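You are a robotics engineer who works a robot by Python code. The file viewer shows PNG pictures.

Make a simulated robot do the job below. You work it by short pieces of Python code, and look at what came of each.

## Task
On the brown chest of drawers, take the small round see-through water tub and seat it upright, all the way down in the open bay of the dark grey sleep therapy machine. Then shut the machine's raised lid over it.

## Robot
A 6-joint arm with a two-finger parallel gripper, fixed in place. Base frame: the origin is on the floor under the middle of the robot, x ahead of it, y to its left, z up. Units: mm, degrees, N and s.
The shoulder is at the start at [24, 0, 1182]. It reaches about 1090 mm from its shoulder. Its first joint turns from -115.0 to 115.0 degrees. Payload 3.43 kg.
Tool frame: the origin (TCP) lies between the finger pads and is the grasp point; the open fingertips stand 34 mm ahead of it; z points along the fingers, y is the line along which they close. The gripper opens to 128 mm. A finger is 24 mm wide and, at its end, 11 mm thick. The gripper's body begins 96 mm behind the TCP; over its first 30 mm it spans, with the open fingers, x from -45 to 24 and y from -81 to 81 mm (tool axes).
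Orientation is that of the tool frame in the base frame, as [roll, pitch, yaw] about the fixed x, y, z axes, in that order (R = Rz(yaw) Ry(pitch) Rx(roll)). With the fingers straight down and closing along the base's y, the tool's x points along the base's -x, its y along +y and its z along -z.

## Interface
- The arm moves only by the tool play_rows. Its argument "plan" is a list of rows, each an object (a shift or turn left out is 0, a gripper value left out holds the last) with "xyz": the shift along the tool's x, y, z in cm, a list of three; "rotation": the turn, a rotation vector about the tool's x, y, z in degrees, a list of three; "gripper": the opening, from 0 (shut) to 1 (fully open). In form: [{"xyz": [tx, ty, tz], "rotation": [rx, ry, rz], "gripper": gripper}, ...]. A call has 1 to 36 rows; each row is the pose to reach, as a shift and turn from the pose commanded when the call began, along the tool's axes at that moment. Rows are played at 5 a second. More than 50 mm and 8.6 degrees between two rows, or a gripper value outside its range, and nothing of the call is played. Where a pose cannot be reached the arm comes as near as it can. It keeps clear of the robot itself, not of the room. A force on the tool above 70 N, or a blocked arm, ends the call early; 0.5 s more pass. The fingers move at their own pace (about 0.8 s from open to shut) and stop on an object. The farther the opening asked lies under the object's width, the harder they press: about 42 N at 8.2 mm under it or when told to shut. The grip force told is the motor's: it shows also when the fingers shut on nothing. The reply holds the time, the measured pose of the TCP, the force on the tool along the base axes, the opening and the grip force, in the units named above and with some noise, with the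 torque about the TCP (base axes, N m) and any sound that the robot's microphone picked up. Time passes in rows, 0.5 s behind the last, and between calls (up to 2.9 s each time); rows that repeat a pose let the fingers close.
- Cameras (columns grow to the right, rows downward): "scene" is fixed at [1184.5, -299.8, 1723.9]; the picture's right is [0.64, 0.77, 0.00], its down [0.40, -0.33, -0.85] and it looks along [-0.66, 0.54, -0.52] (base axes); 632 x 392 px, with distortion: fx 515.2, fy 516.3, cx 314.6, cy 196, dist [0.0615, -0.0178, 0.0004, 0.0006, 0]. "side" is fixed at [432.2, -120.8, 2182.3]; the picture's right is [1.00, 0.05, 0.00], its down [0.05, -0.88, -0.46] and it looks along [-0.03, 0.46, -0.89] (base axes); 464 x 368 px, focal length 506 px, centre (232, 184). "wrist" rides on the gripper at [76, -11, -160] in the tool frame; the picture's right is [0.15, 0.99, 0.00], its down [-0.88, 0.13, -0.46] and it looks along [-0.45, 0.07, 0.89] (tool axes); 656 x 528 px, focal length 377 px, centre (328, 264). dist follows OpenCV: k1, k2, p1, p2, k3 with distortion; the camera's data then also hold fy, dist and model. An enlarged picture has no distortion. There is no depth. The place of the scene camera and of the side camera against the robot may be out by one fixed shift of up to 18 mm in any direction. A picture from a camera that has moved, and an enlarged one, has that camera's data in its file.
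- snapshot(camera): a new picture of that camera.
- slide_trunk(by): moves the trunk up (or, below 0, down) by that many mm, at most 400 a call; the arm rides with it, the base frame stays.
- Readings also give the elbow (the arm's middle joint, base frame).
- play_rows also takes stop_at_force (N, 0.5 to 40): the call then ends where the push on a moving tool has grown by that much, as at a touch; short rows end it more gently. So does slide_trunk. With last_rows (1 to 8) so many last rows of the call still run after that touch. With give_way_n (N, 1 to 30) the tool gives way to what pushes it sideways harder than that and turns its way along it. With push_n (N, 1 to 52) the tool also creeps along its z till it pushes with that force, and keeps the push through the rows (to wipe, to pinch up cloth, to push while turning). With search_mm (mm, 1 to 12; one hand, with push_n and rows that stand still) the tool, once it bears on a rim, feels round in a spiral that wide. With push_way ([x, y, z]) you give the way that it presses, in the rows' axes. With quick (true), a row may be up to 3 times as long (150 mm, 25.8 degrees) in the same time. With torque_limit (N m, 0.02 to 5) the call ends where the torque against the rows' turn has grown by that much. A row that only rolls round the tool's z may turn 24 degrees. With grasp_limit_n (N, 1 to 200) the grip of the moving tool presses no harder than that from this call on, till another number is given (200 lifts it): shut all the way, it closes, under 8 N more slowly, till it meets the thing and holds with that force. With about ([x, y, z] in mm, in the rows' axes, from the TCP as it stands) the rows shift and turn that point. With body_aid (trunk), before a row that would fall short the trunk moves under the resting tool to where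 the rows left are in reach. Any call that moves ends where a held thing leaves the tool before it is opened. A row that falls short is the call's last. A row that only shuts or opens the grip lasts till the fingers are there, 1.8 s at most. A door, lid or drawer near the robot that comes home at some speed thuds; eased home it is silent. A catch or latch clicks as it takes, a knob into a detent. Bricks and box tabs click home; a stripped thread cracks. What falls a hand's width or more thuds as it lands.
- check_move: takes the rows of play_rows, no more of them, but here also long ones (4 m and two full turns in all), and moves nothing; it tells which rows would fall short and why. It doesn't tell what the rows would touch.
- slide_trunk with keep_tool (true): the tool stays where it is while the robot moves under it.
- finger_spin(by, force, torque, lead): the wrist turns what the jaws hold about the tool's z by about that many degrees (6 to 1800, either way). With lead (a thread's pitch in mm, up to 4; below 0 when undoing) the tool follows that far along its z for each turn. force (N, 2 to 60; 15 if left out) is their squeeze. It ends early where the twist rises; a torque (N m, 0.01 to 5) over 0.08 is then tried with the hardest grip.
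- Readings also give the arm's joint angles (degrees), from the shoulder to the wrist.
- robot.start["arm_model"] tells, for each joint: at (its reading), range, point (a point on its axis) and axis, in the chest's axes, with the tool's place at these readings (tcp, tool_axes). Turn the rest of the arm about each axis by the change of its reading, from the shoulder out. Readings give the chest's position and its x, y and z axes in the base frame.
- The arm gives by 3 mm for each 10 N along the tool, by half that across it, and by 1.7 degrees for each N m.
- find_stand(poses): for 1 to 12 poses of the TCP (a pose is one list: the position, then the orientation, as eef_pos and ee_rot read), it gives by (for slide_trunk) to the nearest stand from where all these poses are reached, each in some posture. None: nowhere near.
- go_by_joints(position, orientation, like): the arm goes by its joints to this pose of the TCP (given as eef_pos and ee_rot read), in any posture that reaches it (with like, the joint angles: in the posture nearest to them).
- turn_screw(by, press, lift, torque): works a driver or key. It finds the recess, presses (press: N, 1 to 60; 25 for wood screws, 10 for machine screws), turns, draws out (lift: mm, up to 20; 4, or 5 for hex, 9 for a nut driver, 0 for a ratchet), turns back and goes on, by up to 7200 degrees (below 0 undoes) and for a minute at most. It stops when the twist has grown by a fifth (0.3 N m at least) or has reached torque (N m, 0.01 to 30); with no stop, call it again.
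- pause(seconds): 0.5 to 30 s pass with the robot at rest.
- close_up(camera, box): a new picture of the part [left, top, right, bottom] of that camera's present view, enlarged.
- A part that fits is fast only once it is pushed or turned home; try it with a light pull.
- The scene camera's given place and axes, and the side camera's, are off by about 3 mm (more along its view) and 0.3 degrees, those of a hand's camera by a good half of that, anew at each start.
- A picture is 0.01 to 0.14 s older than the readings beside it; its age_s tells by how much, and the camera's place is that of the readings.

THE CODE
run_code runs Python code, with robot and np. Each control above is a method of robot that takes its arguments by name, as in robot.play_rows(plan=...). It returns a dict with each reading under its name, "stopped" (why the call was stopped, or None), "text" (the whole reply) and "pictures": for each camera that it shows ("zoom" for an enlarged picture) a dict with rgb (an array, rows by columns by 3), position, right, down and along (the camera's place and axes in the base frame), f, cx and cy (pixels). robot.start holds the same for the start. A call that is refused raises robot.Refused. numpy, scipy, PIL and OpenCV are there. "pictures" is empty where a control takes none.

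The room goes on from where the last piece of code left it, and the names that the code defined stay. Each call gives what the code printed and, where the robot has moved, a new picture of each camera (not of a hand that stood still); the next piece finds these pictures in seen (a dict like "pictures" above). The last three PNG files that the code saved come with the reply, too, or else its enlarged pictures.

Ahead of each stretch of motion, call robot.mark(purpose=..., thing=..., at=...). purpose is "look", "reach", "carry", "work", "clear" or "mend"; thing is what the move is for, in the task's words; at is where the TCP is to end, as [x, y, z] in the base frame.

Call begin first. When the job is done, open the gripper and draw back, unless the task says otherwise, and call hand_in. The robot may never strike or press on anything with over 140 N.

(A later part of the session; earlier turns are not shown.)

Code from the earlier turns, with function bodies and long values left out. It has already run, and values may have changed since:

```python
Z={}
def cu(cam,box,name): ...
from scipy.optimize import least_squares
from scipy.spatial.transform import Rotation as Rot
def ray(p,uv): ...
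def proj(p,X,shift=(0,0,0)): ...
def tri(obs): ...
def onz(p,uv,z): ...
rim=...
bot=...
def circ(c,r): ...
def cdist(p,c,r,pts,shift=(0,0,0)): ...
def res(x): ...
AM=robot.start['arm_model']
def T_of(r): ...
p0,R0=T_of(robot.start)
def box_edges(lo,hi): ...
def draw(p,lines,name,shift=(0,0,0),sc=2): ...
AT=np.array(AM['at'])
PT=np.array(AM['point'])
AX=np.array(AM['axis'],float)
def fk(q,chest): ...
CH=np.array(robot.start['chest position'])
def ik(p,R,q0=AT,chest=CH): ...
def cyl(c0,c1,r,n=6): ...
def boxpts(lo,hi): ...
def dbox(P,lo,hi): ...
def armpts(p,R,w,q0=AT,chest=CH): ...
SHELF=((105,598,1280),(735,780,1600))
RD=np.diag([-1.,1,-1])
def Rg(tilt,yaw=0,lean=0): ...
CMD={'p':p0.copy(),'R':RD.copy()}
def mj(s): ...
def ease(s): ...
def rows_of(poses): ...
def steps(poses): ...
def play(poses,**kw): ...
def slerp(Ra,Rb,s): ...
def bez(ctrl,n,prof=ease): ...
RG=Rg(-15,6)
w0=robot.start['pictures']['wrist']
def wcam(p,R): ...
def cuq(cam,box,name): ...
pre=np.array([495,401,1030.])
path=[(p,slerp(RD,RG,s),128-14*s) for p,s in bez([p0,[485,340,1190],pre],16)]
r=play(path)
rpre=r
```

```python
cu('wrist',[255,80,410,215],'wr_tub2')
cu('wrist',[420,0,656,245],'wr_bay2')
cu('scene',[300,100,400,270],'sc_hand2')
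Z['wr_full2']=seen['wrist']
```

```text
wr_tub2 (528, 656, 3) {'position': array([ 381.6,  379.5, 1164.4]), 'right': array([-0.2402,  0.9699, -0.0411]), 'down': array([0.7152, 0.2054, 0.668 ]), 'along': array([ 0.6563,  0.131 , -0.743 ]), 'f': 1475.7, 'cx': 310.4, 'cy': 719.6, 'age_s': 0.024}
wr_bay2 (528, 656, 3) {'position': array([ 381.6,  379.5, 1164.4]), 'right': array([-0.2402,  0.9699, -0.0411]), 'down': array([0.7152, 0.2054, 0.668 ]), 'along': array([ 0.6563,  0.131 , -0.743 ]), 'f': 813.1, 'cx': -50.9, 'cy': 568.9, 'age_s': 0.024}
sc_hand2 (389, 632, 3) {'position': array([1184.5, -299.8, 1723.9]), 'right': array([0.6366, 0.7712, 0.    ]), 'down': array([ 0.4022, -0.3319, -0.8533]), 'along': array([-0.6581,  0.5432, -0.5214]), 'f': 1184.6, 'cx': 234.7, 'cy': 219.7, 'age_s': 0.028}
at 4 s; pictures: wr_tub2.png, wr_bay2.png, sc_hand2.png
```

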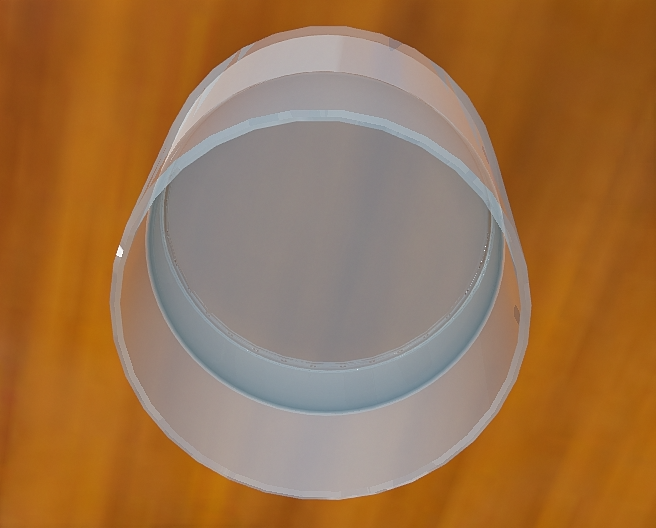

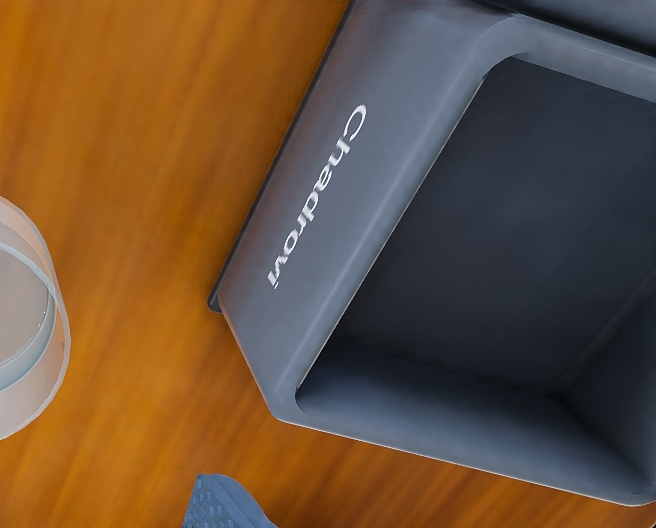

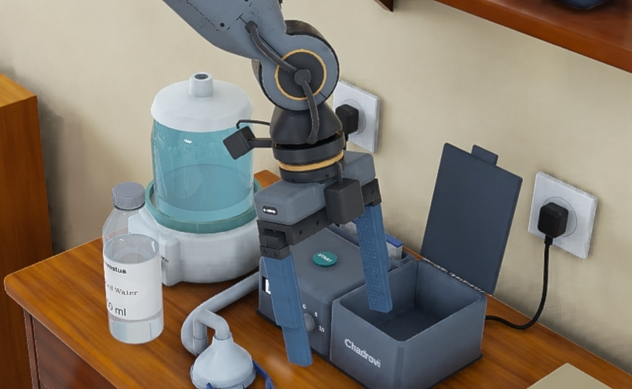

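```python
rim['wr_tub2']=[(330,110),(265,116),(200,142),(150,185),(120,245),(111,305),(125,375),(170,440),(240,485),(330,499),(420,478),(485,425),(522,360),(531,300),(515,230),(470,168),(400,124)]
bot['wr_tub2']=[(330,26),(280,33),(235,54),(190,95),(385,35),(430,59),(465,95)]
Z['wr_full1']=w0
p2,R2=T_of(rpre)
# parameters
names=['tx','ty','tz','tr','th','bx','by','bz','byaw','hw','hl','wall','fz','tabz','hy','hz','la','ll','lw','tl','tw']
x0=dict(tx=514,ty=403,tz=898,tr=40,th=52,bx=442,by=575,bz=930,byaw=0,hw=55,hl=75,wall=6,fz=858,tabz=845,hy=75,hz=3,la=101.5,ll=150,lw=56,tl=162,tw=17)
def mach(P,v): return Rot.from_euler('z',P['byaw'],degrees=True).apply(np.array(v,float))+[P['bx'],P['by'],0]
def lidpt(P,x,l,n=0,a=None):
    a=np.radians(P['la'] if a is None else a)
    return mach(P,[x,P['hy']-l*np.cos(a)+n*np.sin(a),P['bz']+P['hz']+l*np.sin(a)+n*np.cos(a)])
def corr(k,c,p=None):
    p=dict(Z[k] if p is None else p);M=np.c_[p['right'],p['down'],p['along']]
    if k[:2]=='wr': d=M@c[15:18];rv=c[18:21]
    elif k[:2]=='sc': d=c[0:3]+c[3:6];rv=c[6:9]
    else: d=c[0:3]+c[9:12];rv=c[12:15]
    M=M@Rot.from_rotvec(rv,degrees=True).as_matrix()
    p['position']=p['position']+d;p['right'],p['down'],p['along']=M.T;return p
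csig=np.r_[[10]*3,[2]*3,[.2]*3,[2]*3,[.2]*3,[1.2]*3,[.12]*3]
def ldist(p,A,B,pts):
    a,b=proj(p,np.array([A,B]));t=(b-a)/np.linalg.norm(b-a);q=np.array(pts)-a;return t[0]*q[:,1]-t[1]*q[:,0]
def feats(P):
    hw,hl,wl,bz=P['hw'],P['hl'],P['wall'],P['bz'];iw,il=hw-wl,hl-wl;m=lambda *v:mach(P,v)
    pts=[('wr_full1',p0+R0@[0,-64,34],(213,208.5),0.7),('wr_full1',p0+R0@[0,64,34],(448.5,241),0.7),
     ('sc_fing',p0+R0@[0,64,34],(436,273),2),('sc_hand2',p2+R2@[0,57.6,34],(378.5,311),1),
     ('sc_lid',lidpt(P,-P['lw'],P['ll']),(189,35),2),('sc_lid',lidpt(P,P['lw'],P['ll']),(354,111),2),
     ('sd_lid',lidpt(P,-P['lw'],P['ll']),(103,73),2),('sd_lid',lidpt(P,P['lw'],P['ll']),(349,84),2),
     ('sc_lid',lidpt(P,-P['tw'],P['tl']),(250,39),2),('sc_lid',lidpt(P,P['tw'],P['tl']),(302,63),2),
     ('sd_lid',lidpt(P,-P['tw'],P['tl']),(189,56),2),('sd_lid',lidpt(P,P['tw'],P['tl']),(266,60),2),
     ('sc_lid',lidpt(P,-P['lw'],0),(137,275),3),('sc_lid',lidpt(P,P['lw'],0),(290,362),3),
     ('sd_lid',lidpt(P,-P['lw'],0),(101,292),3),('sd_lid',lidpt(P,P['lw'],0),(326,302),3),
     ('wr_bay2',m(iw,il,P['fz']),(560,394),4),('sc_bay',m(-iw,il,P['fz']),(321,141),4)]
    lines=[('wr_bay2',m(-iw,-il,bz),m(iw,-il,bz),[(480,83),(400,217),(303,382)]),
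     ('wr_bay2',m(hw,-hl,bz-1),m(hw,hl,bz-1),[(290,424),(450,461),(620,501)]),
     ('wr_bay2',m(-iw,-il,bz),m(-iw,il,bz),[(520,58),(650,101)]),
     ('sd_bay',m(-iw,-il,bz),m(iw,-il,bz),[(140,264),(298,270)]),
     ('sd_bay',m(hw,-hl,bz-1),m(hw,hl,bz-1),[(324,72),(320,265)]),
     ('sd_bay',m(iw,-hl,bz-1),m(iw,hl,bz-1),[(310,72),(305,260)]),
     ('sd_bay',m(-iw,-hl,bz-1),m(-iw,hl,bz-1),[(145,65),(132,255)]),
     ('sd_bay',m(-hw,-hl,bz-1),m(-hw,hl,bz-1),[(130,62),(116,258)]),
     ('sc_bay',m(-iw,-il,bz),m(iw,-il,bz),[(165,140),(275,210)]),
     ('sc_bay',m(iw,-il,bz),m(iw,il,bz),[(305,211),(452,128)]),
     ('sc_bay',m(-hw,-il,bz),m(-hw,il,bz),[(155,123),(310,45)]),
     ]
    return pts,lines
extra=[[('wr_bay2',(208,308)),('wr_tub',(596,220)),('sc_tub',(447,112)),('sd_bay',(311,347))],
       [('wr_bay2',(273,287)),('sc_bay',(243,262)),('sd_bay',(263,312))]]
def unpack(x): return dict(zip(names,x[:len(names)])),x[len(names):len(names)+21],x[len(names)+21:].reshape(-1,3)
def res(x):
    P,c,E=unpack(x);out=[];C={k:corr(k,c) for k in Z}
    for k in rim:
        out+=list(cdist(C[k],[P['tx'],P['ty'],P['tz']],P['tr'],rim[k])/2)+list(cdist(C[k],[P['tx'],P['ty'],P['tz']-P['th']],P['tr'],bot[k])/2)
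    pts,lines=feats(P)
    for k,X,uv,s in pts: out+=list((proj(C[k],X)[0]-uv)/s)
    for k,A,B,q in lines: out+=list(ldist(C[k],A,B,q)/2)
    for X,obs in zip(E,extra):
        for k,uv in obs: out+=list((proj(C[k],X)[0]-uv)/3.5)
    return np.r_[out,c/csig,P['tabz']-P['tz']+P['th']]
xi=np.r_[[x0[n] for n in names],np.zeros(21),[500,500,846,470,500,890]]
s=least_squares(res,xi,loss='soft_l1');P,cc,E=unpack(s.x);xs=s.x
print({k:round(float(v),1) for k,v in P.items()});print(cc.round(2),E.round(1),np.sort(np.abs(s.fun))[-8:].round(1))
def model_lines(P,tub=True,a=None):
    hw,hl,wl,bz=P['hw'],P['hl'],P['wall'],P['bz'];iw,il=hw-wl,hl-wl
    rect=lambda a,b,z:[mach(P,v) for v in [(-a,-b,z),(a,-b,z),(a,b,z),(-a,b,z),(-a,-b,z)]]
    L=[(rect(hw,hl,bz),(255,255,0)),(rect(iw,il,bz),(0,255,0)),(rect(iw,il,P['fz']),(255,0,0))]
    L.append(([lidpt(P,x,l,0,a) for x,l in [(-P['lw'],0),(-P['lw'],P['ll']),(-P['tw'],P['ll']),(-P['tw'],P['tl']),(P['tw'],P['tl']),(P['tw'],P['ll']),(P['lw'],P['ll']),(P['lw'],0),(-P['lw'],0)]],(0,255,255)))
    if tub: L+=[(circ([P['tx'],P['ty'],P['tz']],P['tr']),(0,255,0)),(circ([P['tx'],P['ty'],P['tz']-P['th']],P['tr']),(255,0,0))]
    return L
for i,k in enumerate(['wr_full2','sc_mach','sd_bay']): draw(corr(k,cc),model_lines(P),f'o{i+1}.png')
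```

```text
{'tx': 519.0, 'ty': 401.2, 'tz': 896.8, 'tr': 40.7, 'th': 49.7, 'bx': 443.1, 'by': 577.1, 'bz': 927.6, 'byaw': 0.0, 'hw': 57.8, 'hl': 77.7, 'wall': 8.5, 'fz': 861.6, 'tabz': 847.2, 'hy': 75.6, 'hz': 2.7, 'la': 100.5, 'll': 150.6, 'lw': 57.1, 'tl': 163.3, 'tw': 17.9}
[-2.04 -0.99  3.82  0.23 -0.06 -0.28  0.04  0.04  0.07 -0.31  0.02  0.43
  0.03 -0.09 -0.04 -3.54  1.59  3.2   0.04  0.04  0.47] [[501.7 500.9 842.3]
 [471.2 499.5 891.7]] [2.7 2.9 3.3 3.5 3.5 3.6 3.9 4.7]
at 4 s; pictures: o1.png, o2.png, o3.png
```

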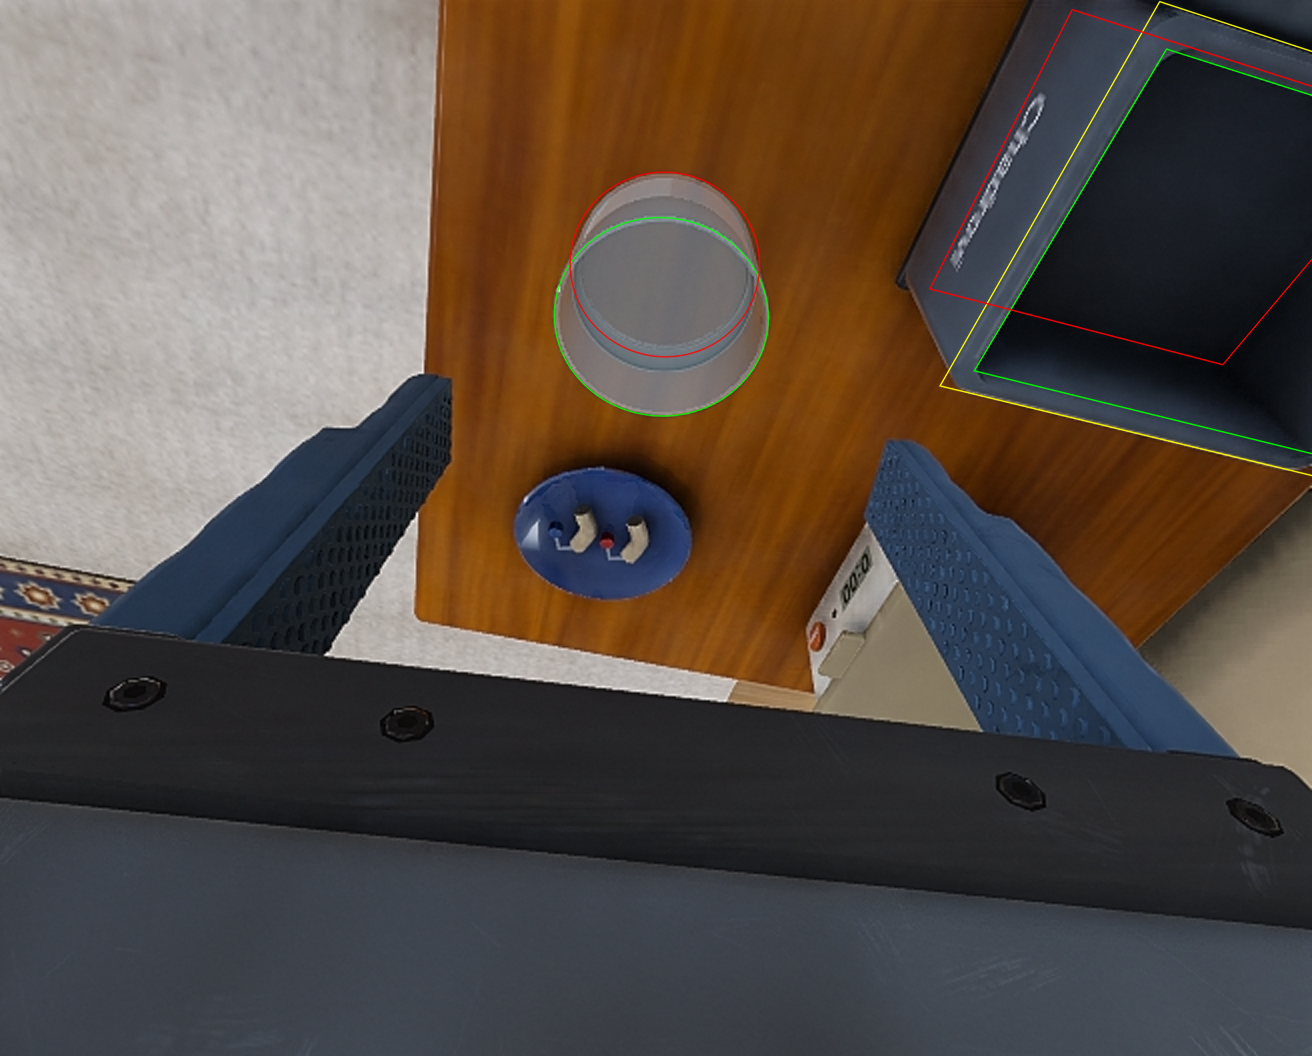

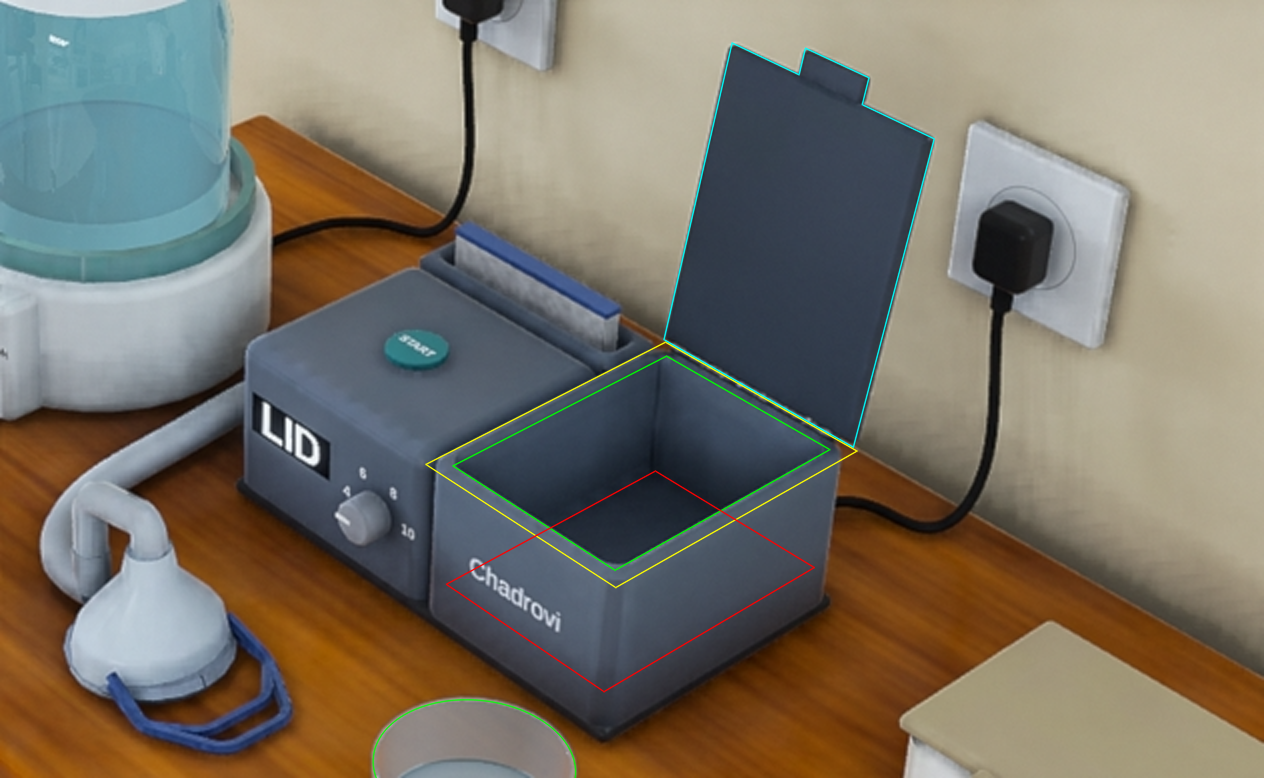

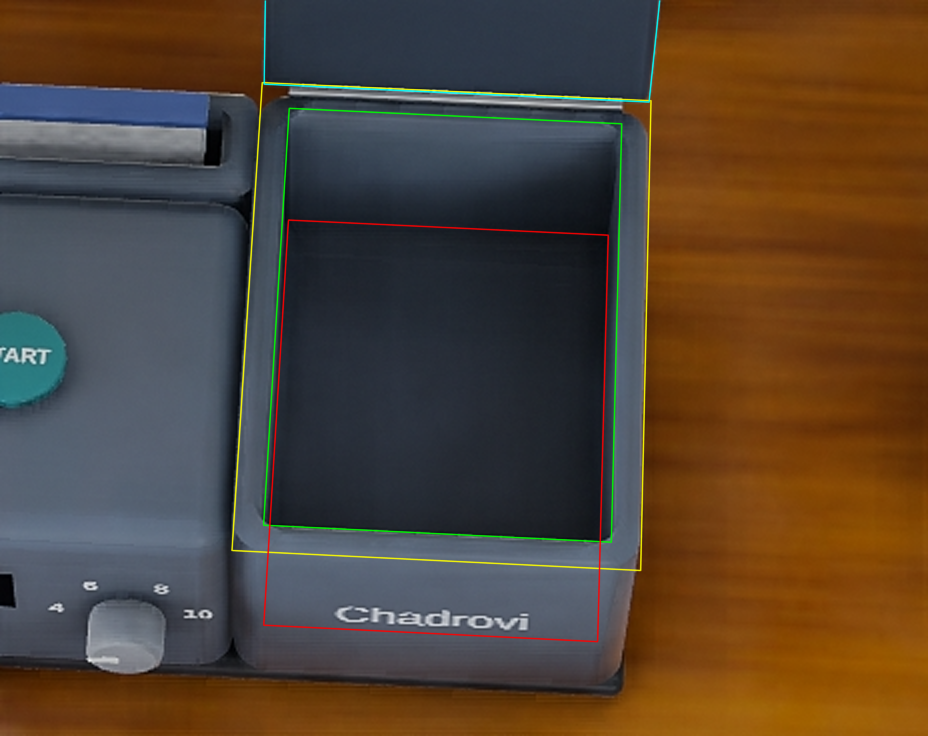

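```python
rr=robot.snapshot(camera='wrist');print(rr['text'])
cuq('wrist',[150,170,250,270],'wr_fl');cuq('wrist',[420,205,520,305],'wr_fr');cuq('scene',[325,205,395,270],'sc_f2')
def finglines(p,R,w):
    L=[]
    for lo,hi in [((-12,w/2,-12),(12,w/2+11,34)),((-12,-w/2-11,-12),(12,-w/2,34))]:
        for e in box_edges(lo,hi): L.append((np.array(e)@R.T+p,(255,255,0)))
    return L
for i,k in enumerate(['wr_fl','wr_fr','sc_f2']): draw(Z[k],finglines(p2,R2,115.2),f'o{i+1}.png')
print(Z['wr_fl']['position'],R2.T@(Z['wr_fl']['position']-p2),R0.T@(w0['position']-p0))
```

```text
taken
[ 381.6  379.5 1164.4] [  75.83408162  -10.68892993 -161.30684685] [  76.2          -9.92212819 -159.21755987]
at 4 s; pictures: o1.png, o2.png, o3.png
```

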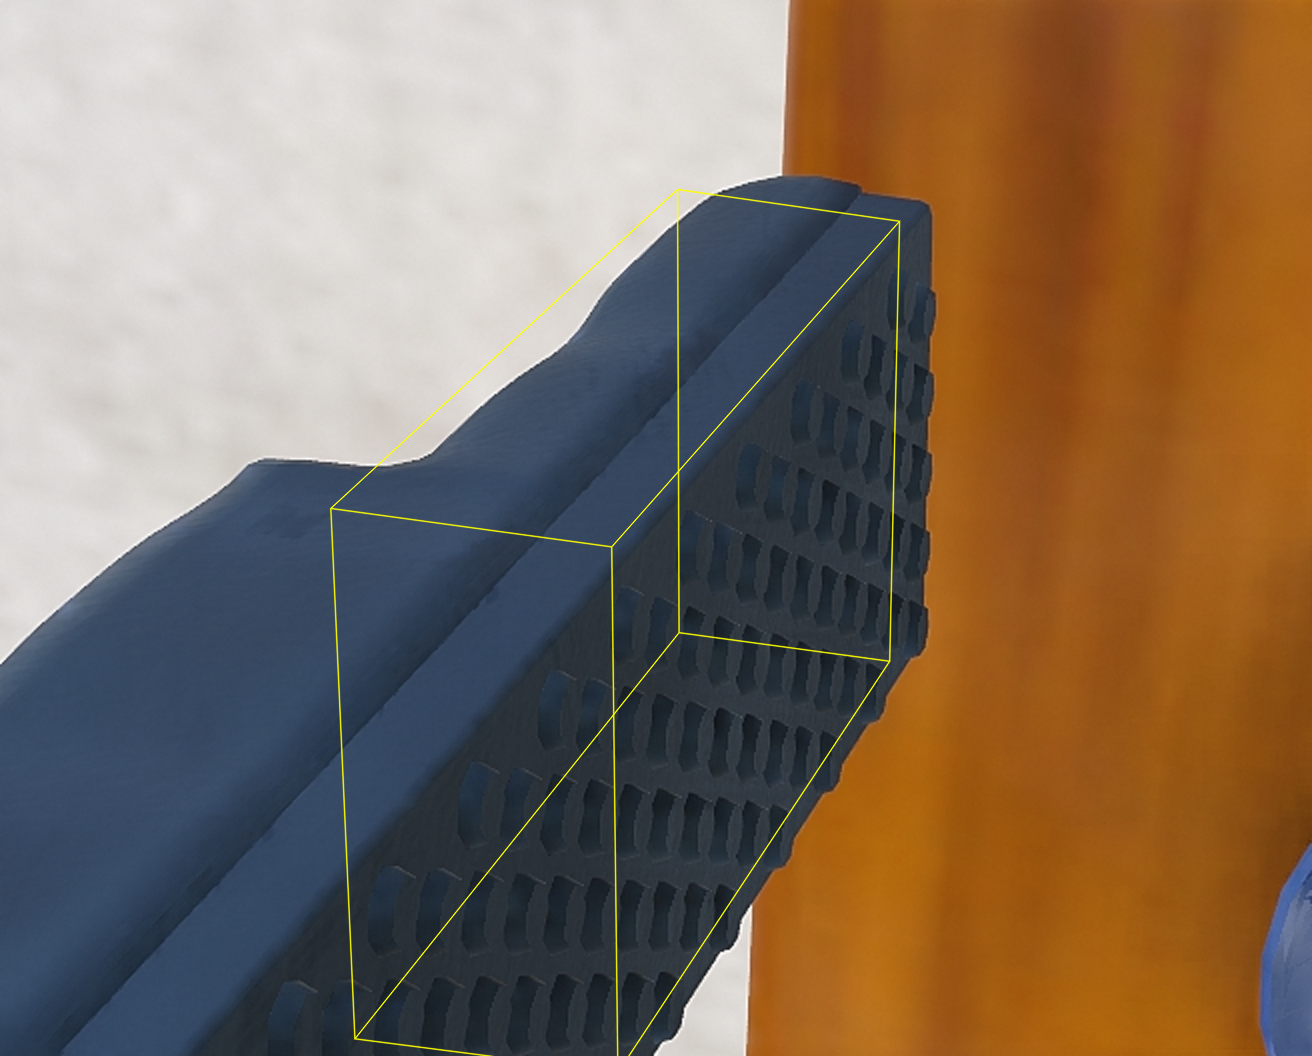

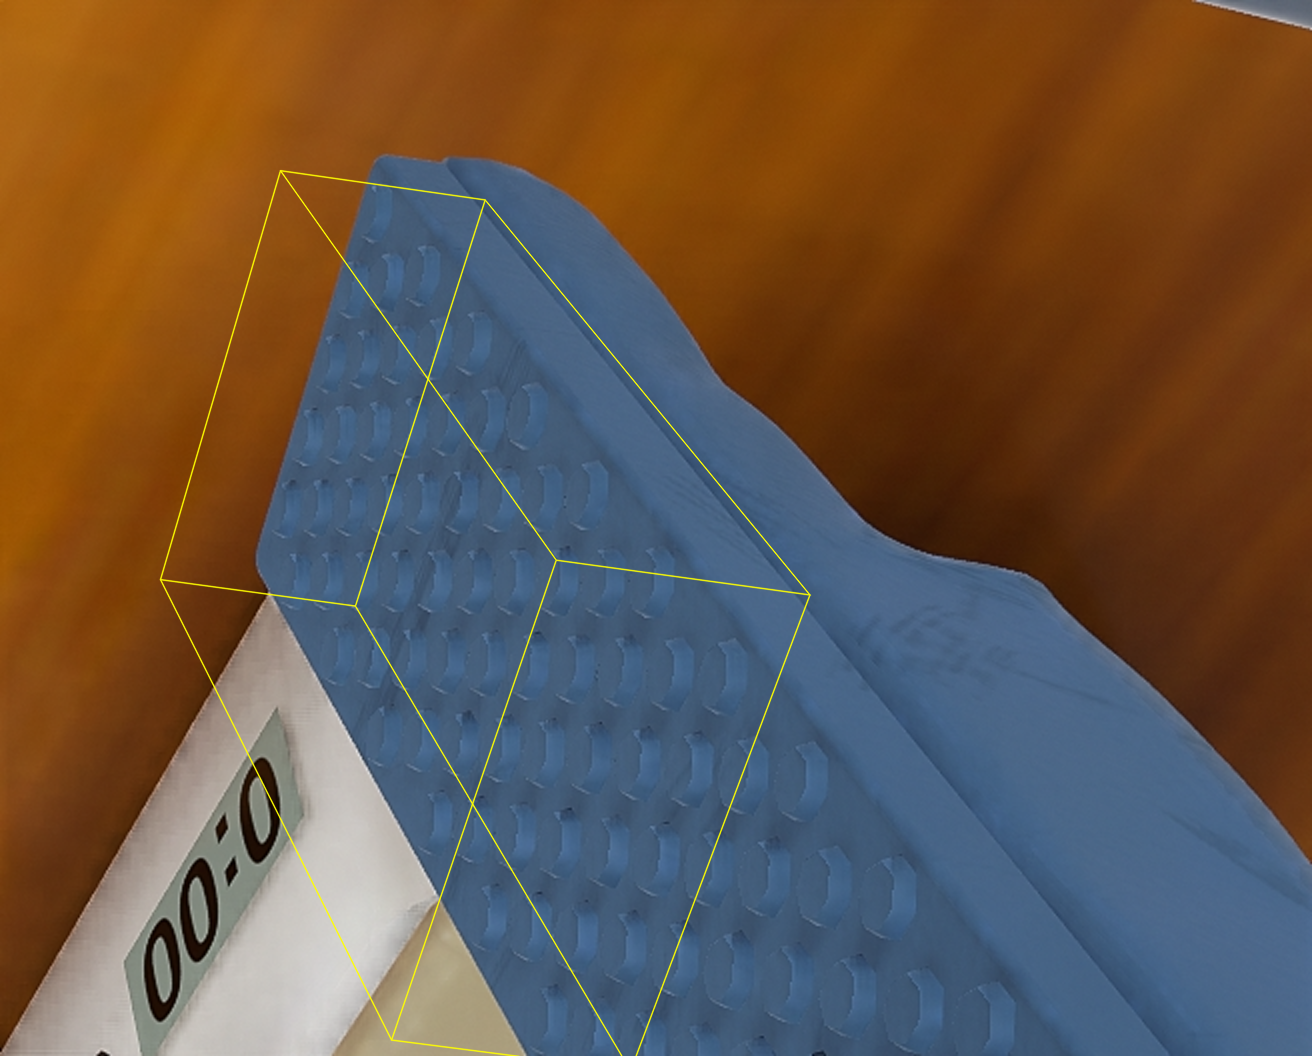

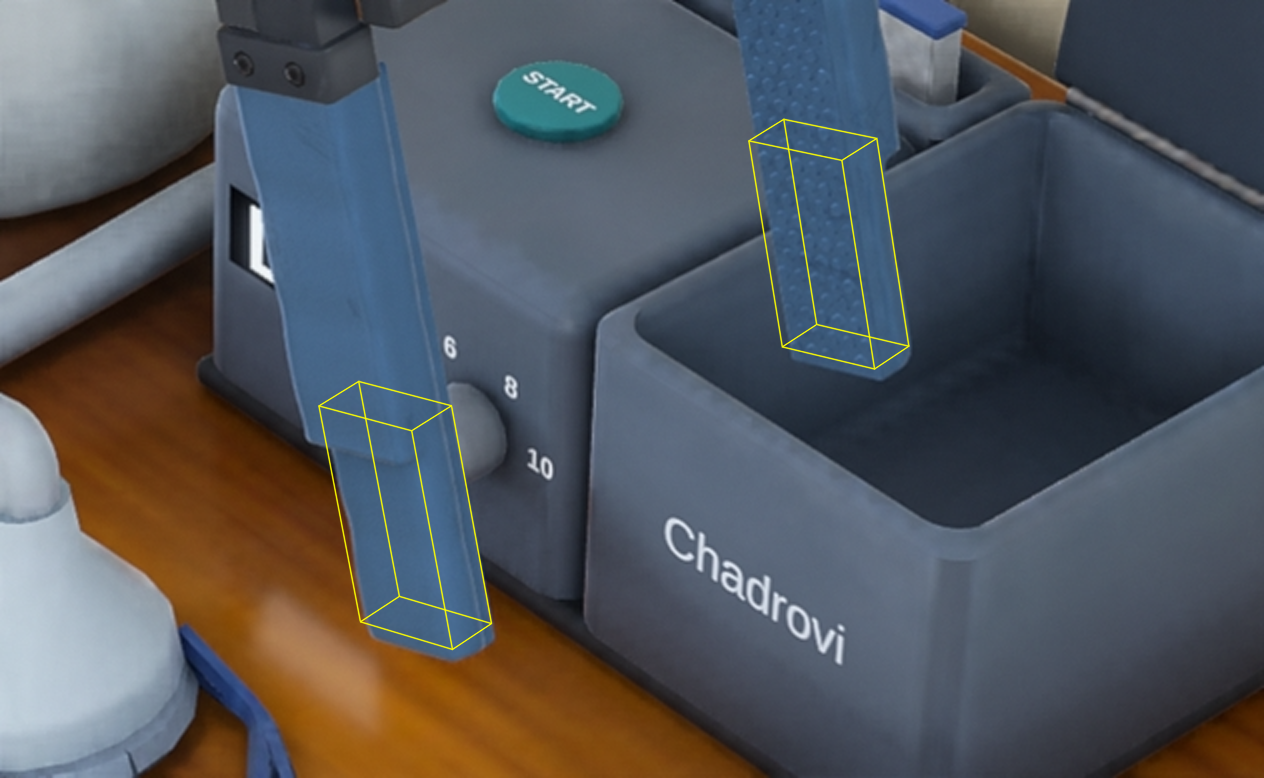

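```python
pg=np.array([514.5,401.0,890.0])
path=[(p,RG,114-12*s) for p,s in bez([pre,[512,401,960],pg],10)]
robot.mark(purpose='reach',thing='water tub',at=pg.tolist())
r=play(path);rgr=r
```

```text
time_s: 5.9
eef_pos: [512.4, 402.5, 890.0]
ee_rot: [180.0, 15.2, -174.0]
force: [0.3, 1.3, 0.2]
moment: [-0.01, 0.03, -0.01]
gripper_width: 104.1
gripper_force: 0.0
joint angles: [-43.0, 42.9, 0.0, 104.0, -24.1, 22.6, 58.4]
elbow: [255.2, 215.7, 1463.3]
joints allow a turn about the tool's z of: [110.0, -230.0]
trunk travel left (down, up): [-697.0, 93.0]
chest position: [24.6, 0.6, 1181.7]
chest axes: [[1.0, 0.0, 0.0], [0.0, 1.0, -0.0001], [0.0, 0.0001, 1.0]]
cmd [514.5 401.  890. ] [-180.   15. -174.]
at 6 s; pictures: scene, wrist, side
```

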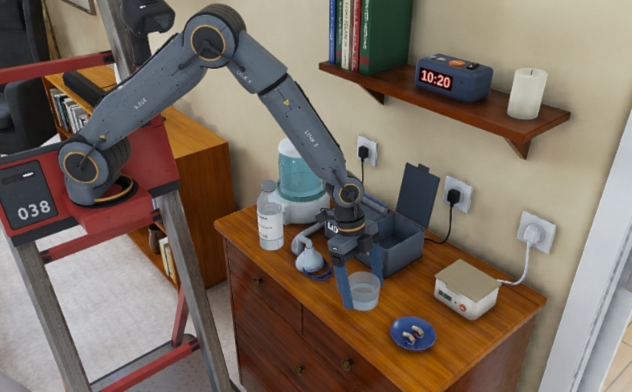

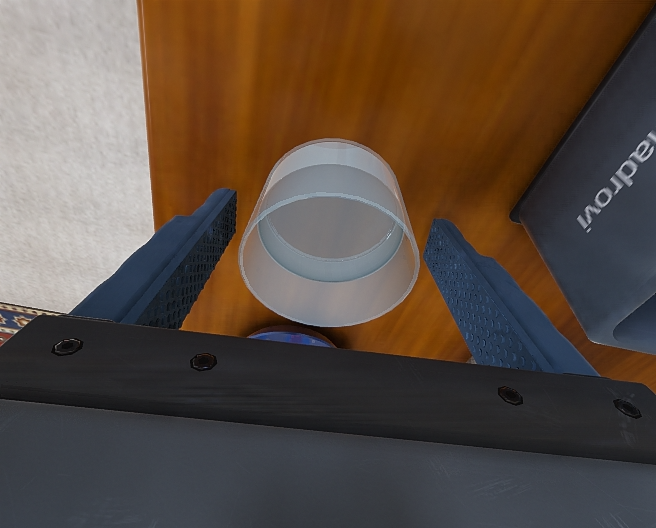

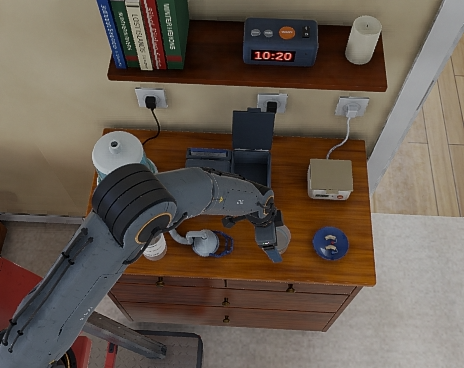

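```python
Z['wr_full3']=seen['wrist']
cu('wrist',[215,125,455,335],'wr_tub3')
cu('scene',[330,262,400,322],'sc_tub3')
cu('wrist',[490,150,656,360],'wr_bay3')
```

```text
wr_tub3 (528, 656, 3) {'position': array([ 399.7,  378.4, 1024. ]), 'right': array([-0.2455,  0.9686, -0.039 ]), 'down': array([0.712 , 0.2074, 0.6708]), 'along': array([ 0.6578,  0.137 , -0.7405]), 'f': 948.6, 'cx': 310.4, 'cy': 349.5, 'age_s': 0.022}
sc_tub3 (389, 632, 3) {'position': array([1184.5, -299.8, 1723.9]), 'right': array([0.6366, 0.7712, 0.    ]), 'down': array([ 0.4022, -0.3319, -0.8533]), 'along': array([-0.6581,  0.5432, -0.5214]), 'f': 3364.8, 'cx': -12.2, 'cy': -428.7, 'age_s': 0.026}
wr_bay3 (528, 656, 3) {'position': array([ 399.7,  378.4, 1024. ]), 'right': array([-0.2455,  0.9686, -0.039 ]), 'down': array([0.712 , 0.2074, 0.6708]), 'along': array([ 0.6578,  0.137 , -0.7405]), 'f': 948.6, 'cx': -168.7, 'cy': 286.6, 'age_s': 0.022}
at 6 s; pictures: wr_tub3.png, sc_tub3.png, wr_bay3.png
```

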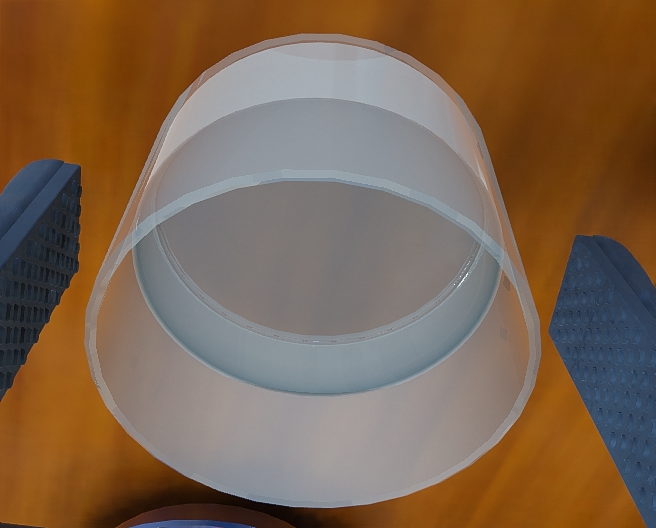

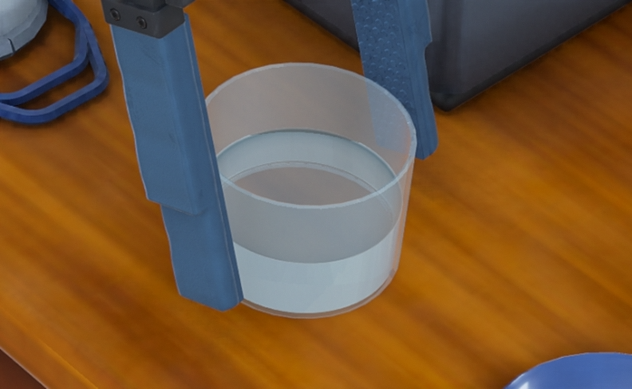

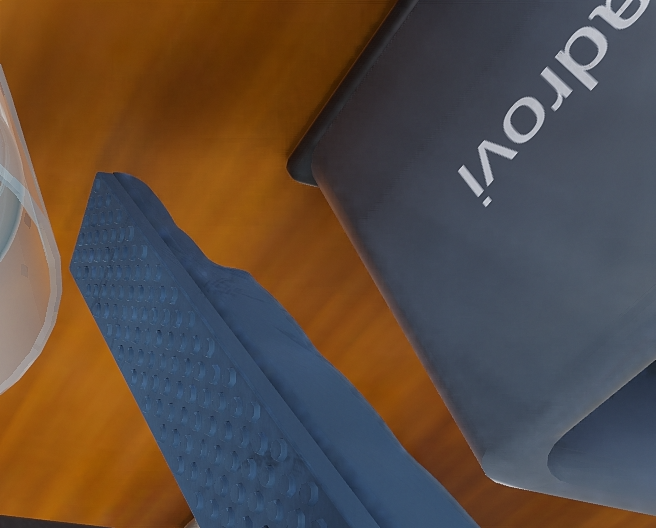

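```python
p3,R3=T_of(rgr)
rim['wr_tub3']=[(320,169),(245,175),(180,197),(125,240),(92,292),(85,345),(105,405),(160,463),(230,495),(330,508),(420,490),(485,452),(530,393),(541,345),(525,280),(470,218),(400,184)]
bot['wr_tub3']=[(320,33),(265,39),(210,69),(180,100),(380,42),(430,69),(465,103)]
rim['wr_tub']=rim['wr_tub']
extra[0].append(('wr_bay3',(287,170)));extra[1]=[('wr_bay2',(275,287)),('sc_bay',(244,255)),('wr_bay3',(487,202))]
if 'tb' not in names: names.append('tb')
x0['tb']=40
GRP={'wr_tub':0,'wr_tub2':1,'wr_bay2':1,'wr_full2':1,'wr_tub3':2,'wr_bay3':2,'wr_full3':2}
Mt=R2.T@np.c_[Z['wr_fl']['right'],Z['wr_fl']['down'],Z['wr_fl']['along']]
Mt=Rot.from_matrix([Mt,R0.T@np.c_[w0['right'],w0['down'],w0['along']],R3.T@np.c_[Z['wr_tub3']['right'],Z['wr_tub3']['down'],Z['wr_tub3']['along']]]).mean().as_matrix()
print(R3.T@(Z['wr_tub3']['position']-p3))
CT=np.array([76,-10.7,-160.2])
for k in ('wr_fl','wr_fr'):
    d=dict(Z[k]);d['position']=CT;d['right'],d['down'],d['along']=Mt.T;Z[k+'T']=d
more_pts=lambda P:[('wr_flT',np.array([0,-57.6,34]),(464.5,214),3),('wr_frT',np.array([0,57.6,34]),(157.5,180),3),('sc_f2',p2+R2@[0,57.6,34],(418,185),2)]
more_lines=lambda P:[]
NG=3
def unpack(x):
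    n=len(names);return dict(zip(names,x[:n])),x[n:n+21],x[n+21:n+27].reshape(-1,3),x[n+27:].reshape(-1,3)
def cams(c,G):
    C={k:corr(k,c) for k in Z}
    for k,g in GRP.items(): C[k]['position']=C[k]['position']+G[g]
    return C
def res(x):
    P,c,E,G=unpack(x);out=[];C=cams(c,G)
    for k in rim:
        out+=list(cdist(C[k],[P['tx'],P['ty'],P['tz']],P['tr'],rim[k])/2)+list(cdist(C[k],[P['tx'],P['ty'],P['tz']-P['th']],P['tb'],bot[k])/2)
    pts,lines=feats(P)
    for k,X,uv,s in pts[2:]+more_pts(P): out+=list((proj(C[k],X)[0]-uv)/s)
    for k,A,B,q in lines+more_lines(P): out+=list(ldist(C[k],A,B,q)/2)
    for X,obs in zip(E,extra):
        for k,uv in obs: out+=list((proj(C[k],X)[0]-uv)/3.5)
    return np.r_[out,c/csig/1.4,P['tabz']-P['tz']+P['th'],G.ravel()/0.7]
xi=np.r_[[x0[n] for n in names],np.zeros(21),[500,500,846,470,500,890],np.zeros(3*NG)]
s=least_squares(res,xi,loss='soft_l1');P,cc,E,G=unpack(s.x);xs=s.x
print({k:round(float(v),1) for k,v in P.items()});print(cc.round(2),E.round(1),G.round(1),np.sort(np.abs(s.fun))[-8:].round(1))
for z in (P['tz'],P['tabz']+12,P['tabz']): print((RG.T@(np.array([P['tx'],P['ty'],z])-pg)).round(1),(R3.T@(np.array([P['tx'],P['ty'],z])-p3)).round(1))
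```

```text
[  75.45923256  -12.18761987 -159.3595499 ]
{'tx': 518.6, 'ty': 400.3, 'tz': 896.5, 'tr': 40.7, 'th': 56.2, 'bx': 443.0, 'by': 575.4, 'bz': 926.8, 'byaw': 0.1, 'hw': 57.6, 'hl': 77.4, 'wall': 8.6, 'fz': 861.1, 'tabz': 840.3, 'hy': 76.1, 'hz': 2.6, 'la': 100.5, 'll': 150.2, 'lw': 57.0, 'tl': 162.8, 'tw': 17.8, 'tb': 37.6}
[-2.25  0.15 -0.1   0.04 -0.02  0.61  0.08 -0.    0.14 -0.13  0.03 -0.61
  0.04 -0.09 -0.04 -3.51  0.97  4.47  0.    0.02  0.33] [[501.3 499.8 841.6]
 [470.3 498.4 893.7]] [[ 0.2  0.2  0.5]
 [-0.1 -0.6 -0.4]
 [-0.2  0.2 -0.1]] [1.2 1.3 1.3 1.3 1.9 2.  2.1 2.7]
[-5.5 -1.2 -5.3] [-7.4 -2.9 -4.7]
[ 5.9 -1.2 37.4] [ 4.2 -2.9 37.9]
[ 9.  -1.2 49. ] [ 7.3 -2.9 49.5]
at 6 s; pictures: none, as the robot has not moved
```

```python
pg2=np.array([519.0,399.8,889.0])
robot.mark(purpose='reach',thing='water tub',at=pg2.tolist())
r=play([((pg+pg2)/2,RG,96),(pg2,RG,90),(pg2,RG,0)],grasp_limit_n=20);rgrip=r
```

```text
time_s: 8.1
eef_pos: [517.9, 401.9, 888.3]
ee_rot: [180.0, 15.1, -173.9]
force: [0.2, -0.4, 0.0]
moment: [0.02, -0.03, 0.01]
gripper_width: 80.8
gripper_force: 20.7
joint angles: [-42.6, 43.3, 0.0, 103.4, -23.6, 22.7, 57.5]
elbow: [256.0, 212.7, 1461.9]
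joints allow a turn about the tool's z of: [110.0, -230.0]
trunk travel left (down, up): [-697.0, 93.0]
chest position: [24.5, 0.5, 1181.7]
chest axes: [[1.0, 0.0, 0.0], [0.0, 1.0, -0.0001], [0.0, 0.0001, 1.0]]
cmd [519.  399.8 889. ] [-180.   15. -174.]
at 8 s; pictures: scene, wrist, side
```

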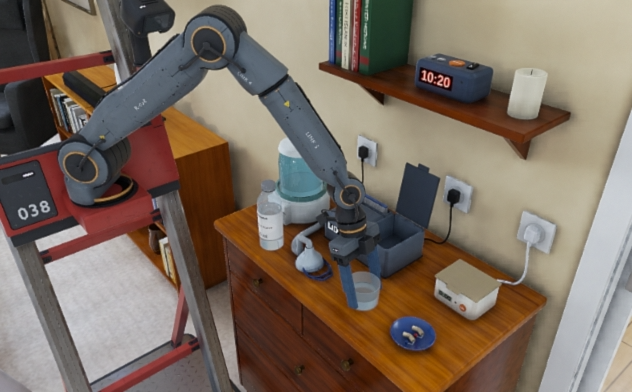

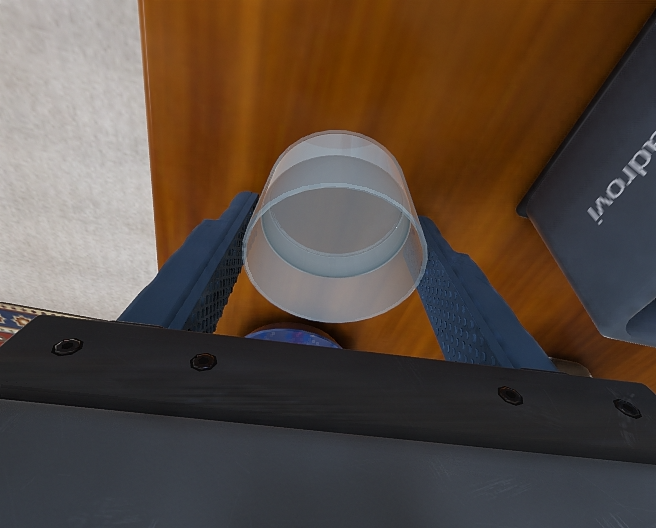

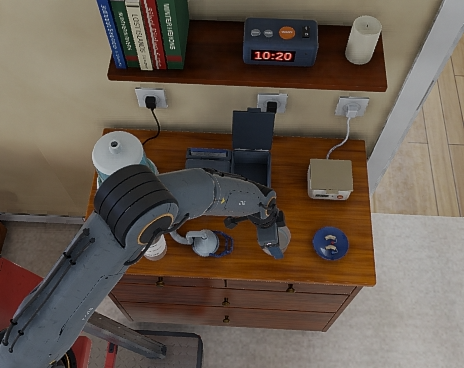

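```python
from scipy.interpolate import CubicSpline, PchipInterpolator
Z['wr_grip']=seen['wrist']
hov=np.array([443.5,573.5,984.0])
car=bez([pg2,pg2+[0,0,110],[517,400,1010],[500,420,1000],[470,500,998],[446,560,998],hov],22)
path=[(p,RG,None) for p,s in car]
print(steps(path))
MACH=((265,497,840),(502,654,928))
def lid_d(Pts,a=None):
    a=np.radians(P['la'] if a is None else a);D=Pts-lidpt(P,0,0)
    Lc=np.c_[D[:,0],-D[:,1]*np.cos(a)+D[:,2]*np.sin(a),D[:,1]*np.sin(a)+D[:,2]*np.cos(a)]
    return dbox(Lc,(-57,0,-3),(57,163,3))
q=np.array(rgrip['joint angles'])
for p,R,_ in path+[(np.array([443.5,574.5,z]),RG,0) for z in (960,935,910)]:
    o,q,e=armpts(p,R,81,q)
    tub=cyl(p+[0,0,-49],p+[0,0,7],40)
    print(p.round(0),'shelf',{k:round(float(dbox(o[k],*SHELF))) for k in ('wrist','fore')},'mach',round(dbox(tub,*MACH)),round(dbox(o['fing'],*MACH)),'lid',round(lid_d(o['body'])),round(lid_d(o['fing'])))
```

```text
(np.float64(20.191480508178152), np.float64(0.0))
[519. 400. 890.] shelf {'wrist': 205, 'fore': 199} mach 59 41 lid 187 192
[519. 400. 895.] shelf {'wrist': 202, 'fore': 198} mach 59 41 lid 188 192
[519. 400. 902.] shelf {'wrist': 197, 'fore': 195} mach 59 41 lid 189 192
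[519. 400. 912.] shelf {'wrist': 191, 'fore': 191} mach 59 41 lid 191 192
[519. 400. 924.] shelf {'wrist': 184, 'fore': 186} mach 59 41 lid 193 192
[519. 400. 938.] shelf {'wrist': 177, 'fore': 180} mach 58 45 lid 196 193
[518. 401. 954.] shelf {'wrist': 168, 'fore': 173} mach 57 46 lid 198 194
[516. 403. 972.] shelf {'wrist': 160, 'fore': 165} mach 55 44 lid 199 195
[512. 410. 988.] shelf {'wrist': 148, 'fore': 155} mach 49 43 lid 195 189
[504. 426. 997.] shelf {'wrist': 131, 'fore': 139} mach 38 39 lid 181 174
[495. 444. 999.] shelf {'wrist': 113, 'fore': 121} mach 26 36 lid 164 157
[ 487.  462. 1000.] shelf {'wrist': 96, 'fore': 104} mach 23 36 lid 146 138
[479. 480. 999.] shelf {'wrist': 80, 'fore': 86} mach 22 35 lid 128 120
[471. 498. 998.] shelf {'wrist': 65, 'fore': 70} mach 21 34 lid 111 103
[465. 514. 997.] shelf {'wrist': 51, 'fore': 54} mach 20 33 lid 94 87
[459. 529. 995.] shelf {'wrist': 40, 'fore': 41} mach 18 31 lid 79 71
[454. 542. 994.] shelf {'wrist': 32, 'fore': 29} mach 17 30 lid 66 58
[450. 554. 992.] shelf {'wrist': 26, 'fore': 21} mach 15 28 lid 54 47
[447. 563. 990.] shelf {'wrist': 23, 'fore': 16} mach 13 26 lid 45 38
[445. 569. 987.] shelf {'wrist': 22, 'fore': 15} mach 10 23 lid 38 31
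[444. 572. 985.] shelf {'wrist': 22, 'fore': 13} mach 8 21 lid 35 27
[444. 574. 984.] shelf {'wrist': 22, 'fore': 13} mach 7 20 lid 33 26
[444. 574. 960.] shelf {'wrist': 41, 'fore': 28} mach -17 -4 lid 28 21
[444. 574. 935.] shelf {'wrist': 63, 'fore': 43} mach -42 -29 lid 23 19
[444. 574. 910.] shelf {'wrist': 86, 'fore': 57} mach -43 -40 lid 19 16
at 8 s; pictures: none, as the robot has not moved
```

```python
robot.mark(purpose='carry',thing='water tub',at=[443.5,574.5,910])
r=play(path);rhov=r
```

```text
time_s: 12.9
eef_pos: [443.2, 573.6, 984.4]
ee_rot: [180.0, 15.1, -173.9]
force: [0.2, 0.5, -2.0]
moment: [0.01, 0.02, -0.03]
gripper_width: 80.8
gripper_force: 20.7
joint angles: [-58.0, 43.0, 0.0, 86.3, -17.7, 42.6, 64.1]
elbow: [190.4, 269.9, 1460.0]
joints allow a turn about the tool's z of: [100.0, -230.0]
trunk travel left (down, up): [-697.0, 93.0]
chest position: [24.6, 0.6, 1181.7]
chest axes: [[1.0, 0.0, 0.0], [0.0, 1.0, -0.0002], [0.0, 0.0002, 1.0]]
cmd [443.5 573.5 984. ] [-180.   15. -174.]
at 13 s; pictures: scene, wrist, side
```

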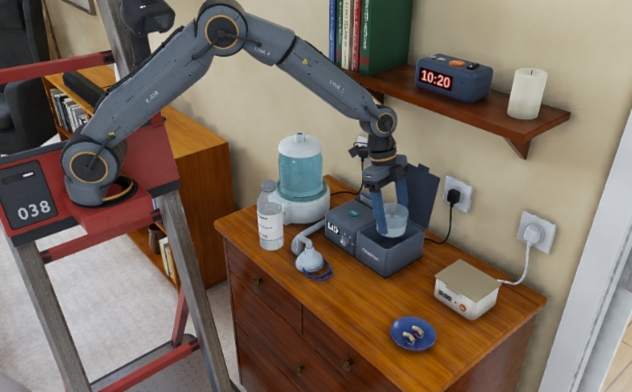

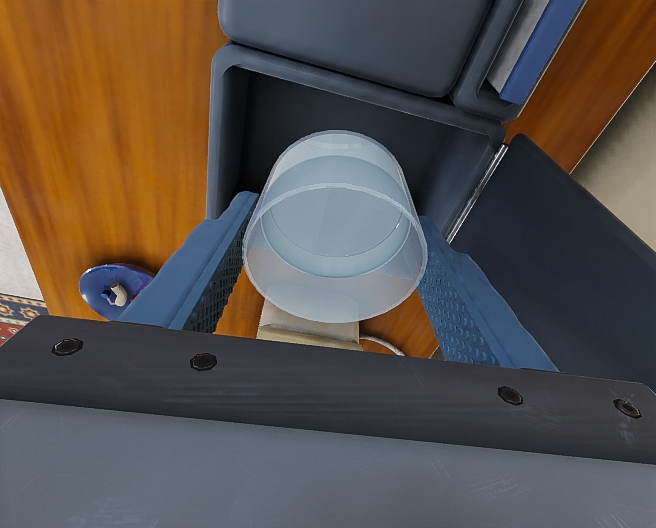

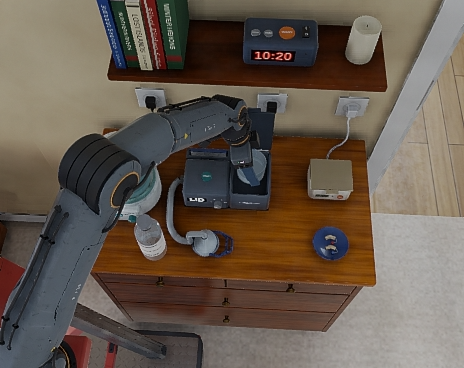

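```python
Z['wr_full4']=seen['wrist'];cuq('scene',[345,190,440,285],'sc_bay4');cuq('wrist',[190,20,560,320],'wr_bay4')
p4,R4=T_of(rhov)
def bright(p,g=0.6):
    d=dict(p);d['rgb']=(255*(p['rgb']/255.)**g).astype(np.uint8);return d
def f(x):
    c=corr('wr_full4',cc)
    return np.r_[cdist(c,x[:3],40.7,[(335,183),(300,186),(268,203),(247,230),(243,258),(255,290),(290,313),(340,322),(385,313),(415,289),(427,256),(415,220),(380,193)]),cdist(c,[x[3],x[4],x[2]-56.2],37.6,[(335,130),(312,133),(292,144),(360,133),(380,145),(394,158)])]
t=least_squares(f,[443,574,991,443,574]);print(t.x.round(1),np.abs(t.fun).max())
L=model_lines(P,False)+[(circ(t.x[:3],40.7),(0,255,0)),(circ([t.x[3],t.x[4],t.x[2]-56.2],37.6),(255,0,0))]
draw(bright(corr('wr_bay4',cc)),L,'o1.png');draw(corr('sc_bay4',cc),L,'o2.png')
```

```text
[445.  573.4 992.5 445.1 573.1] 1.4492769701714494
at 13 s; pictures: o1.png, o2.png
```

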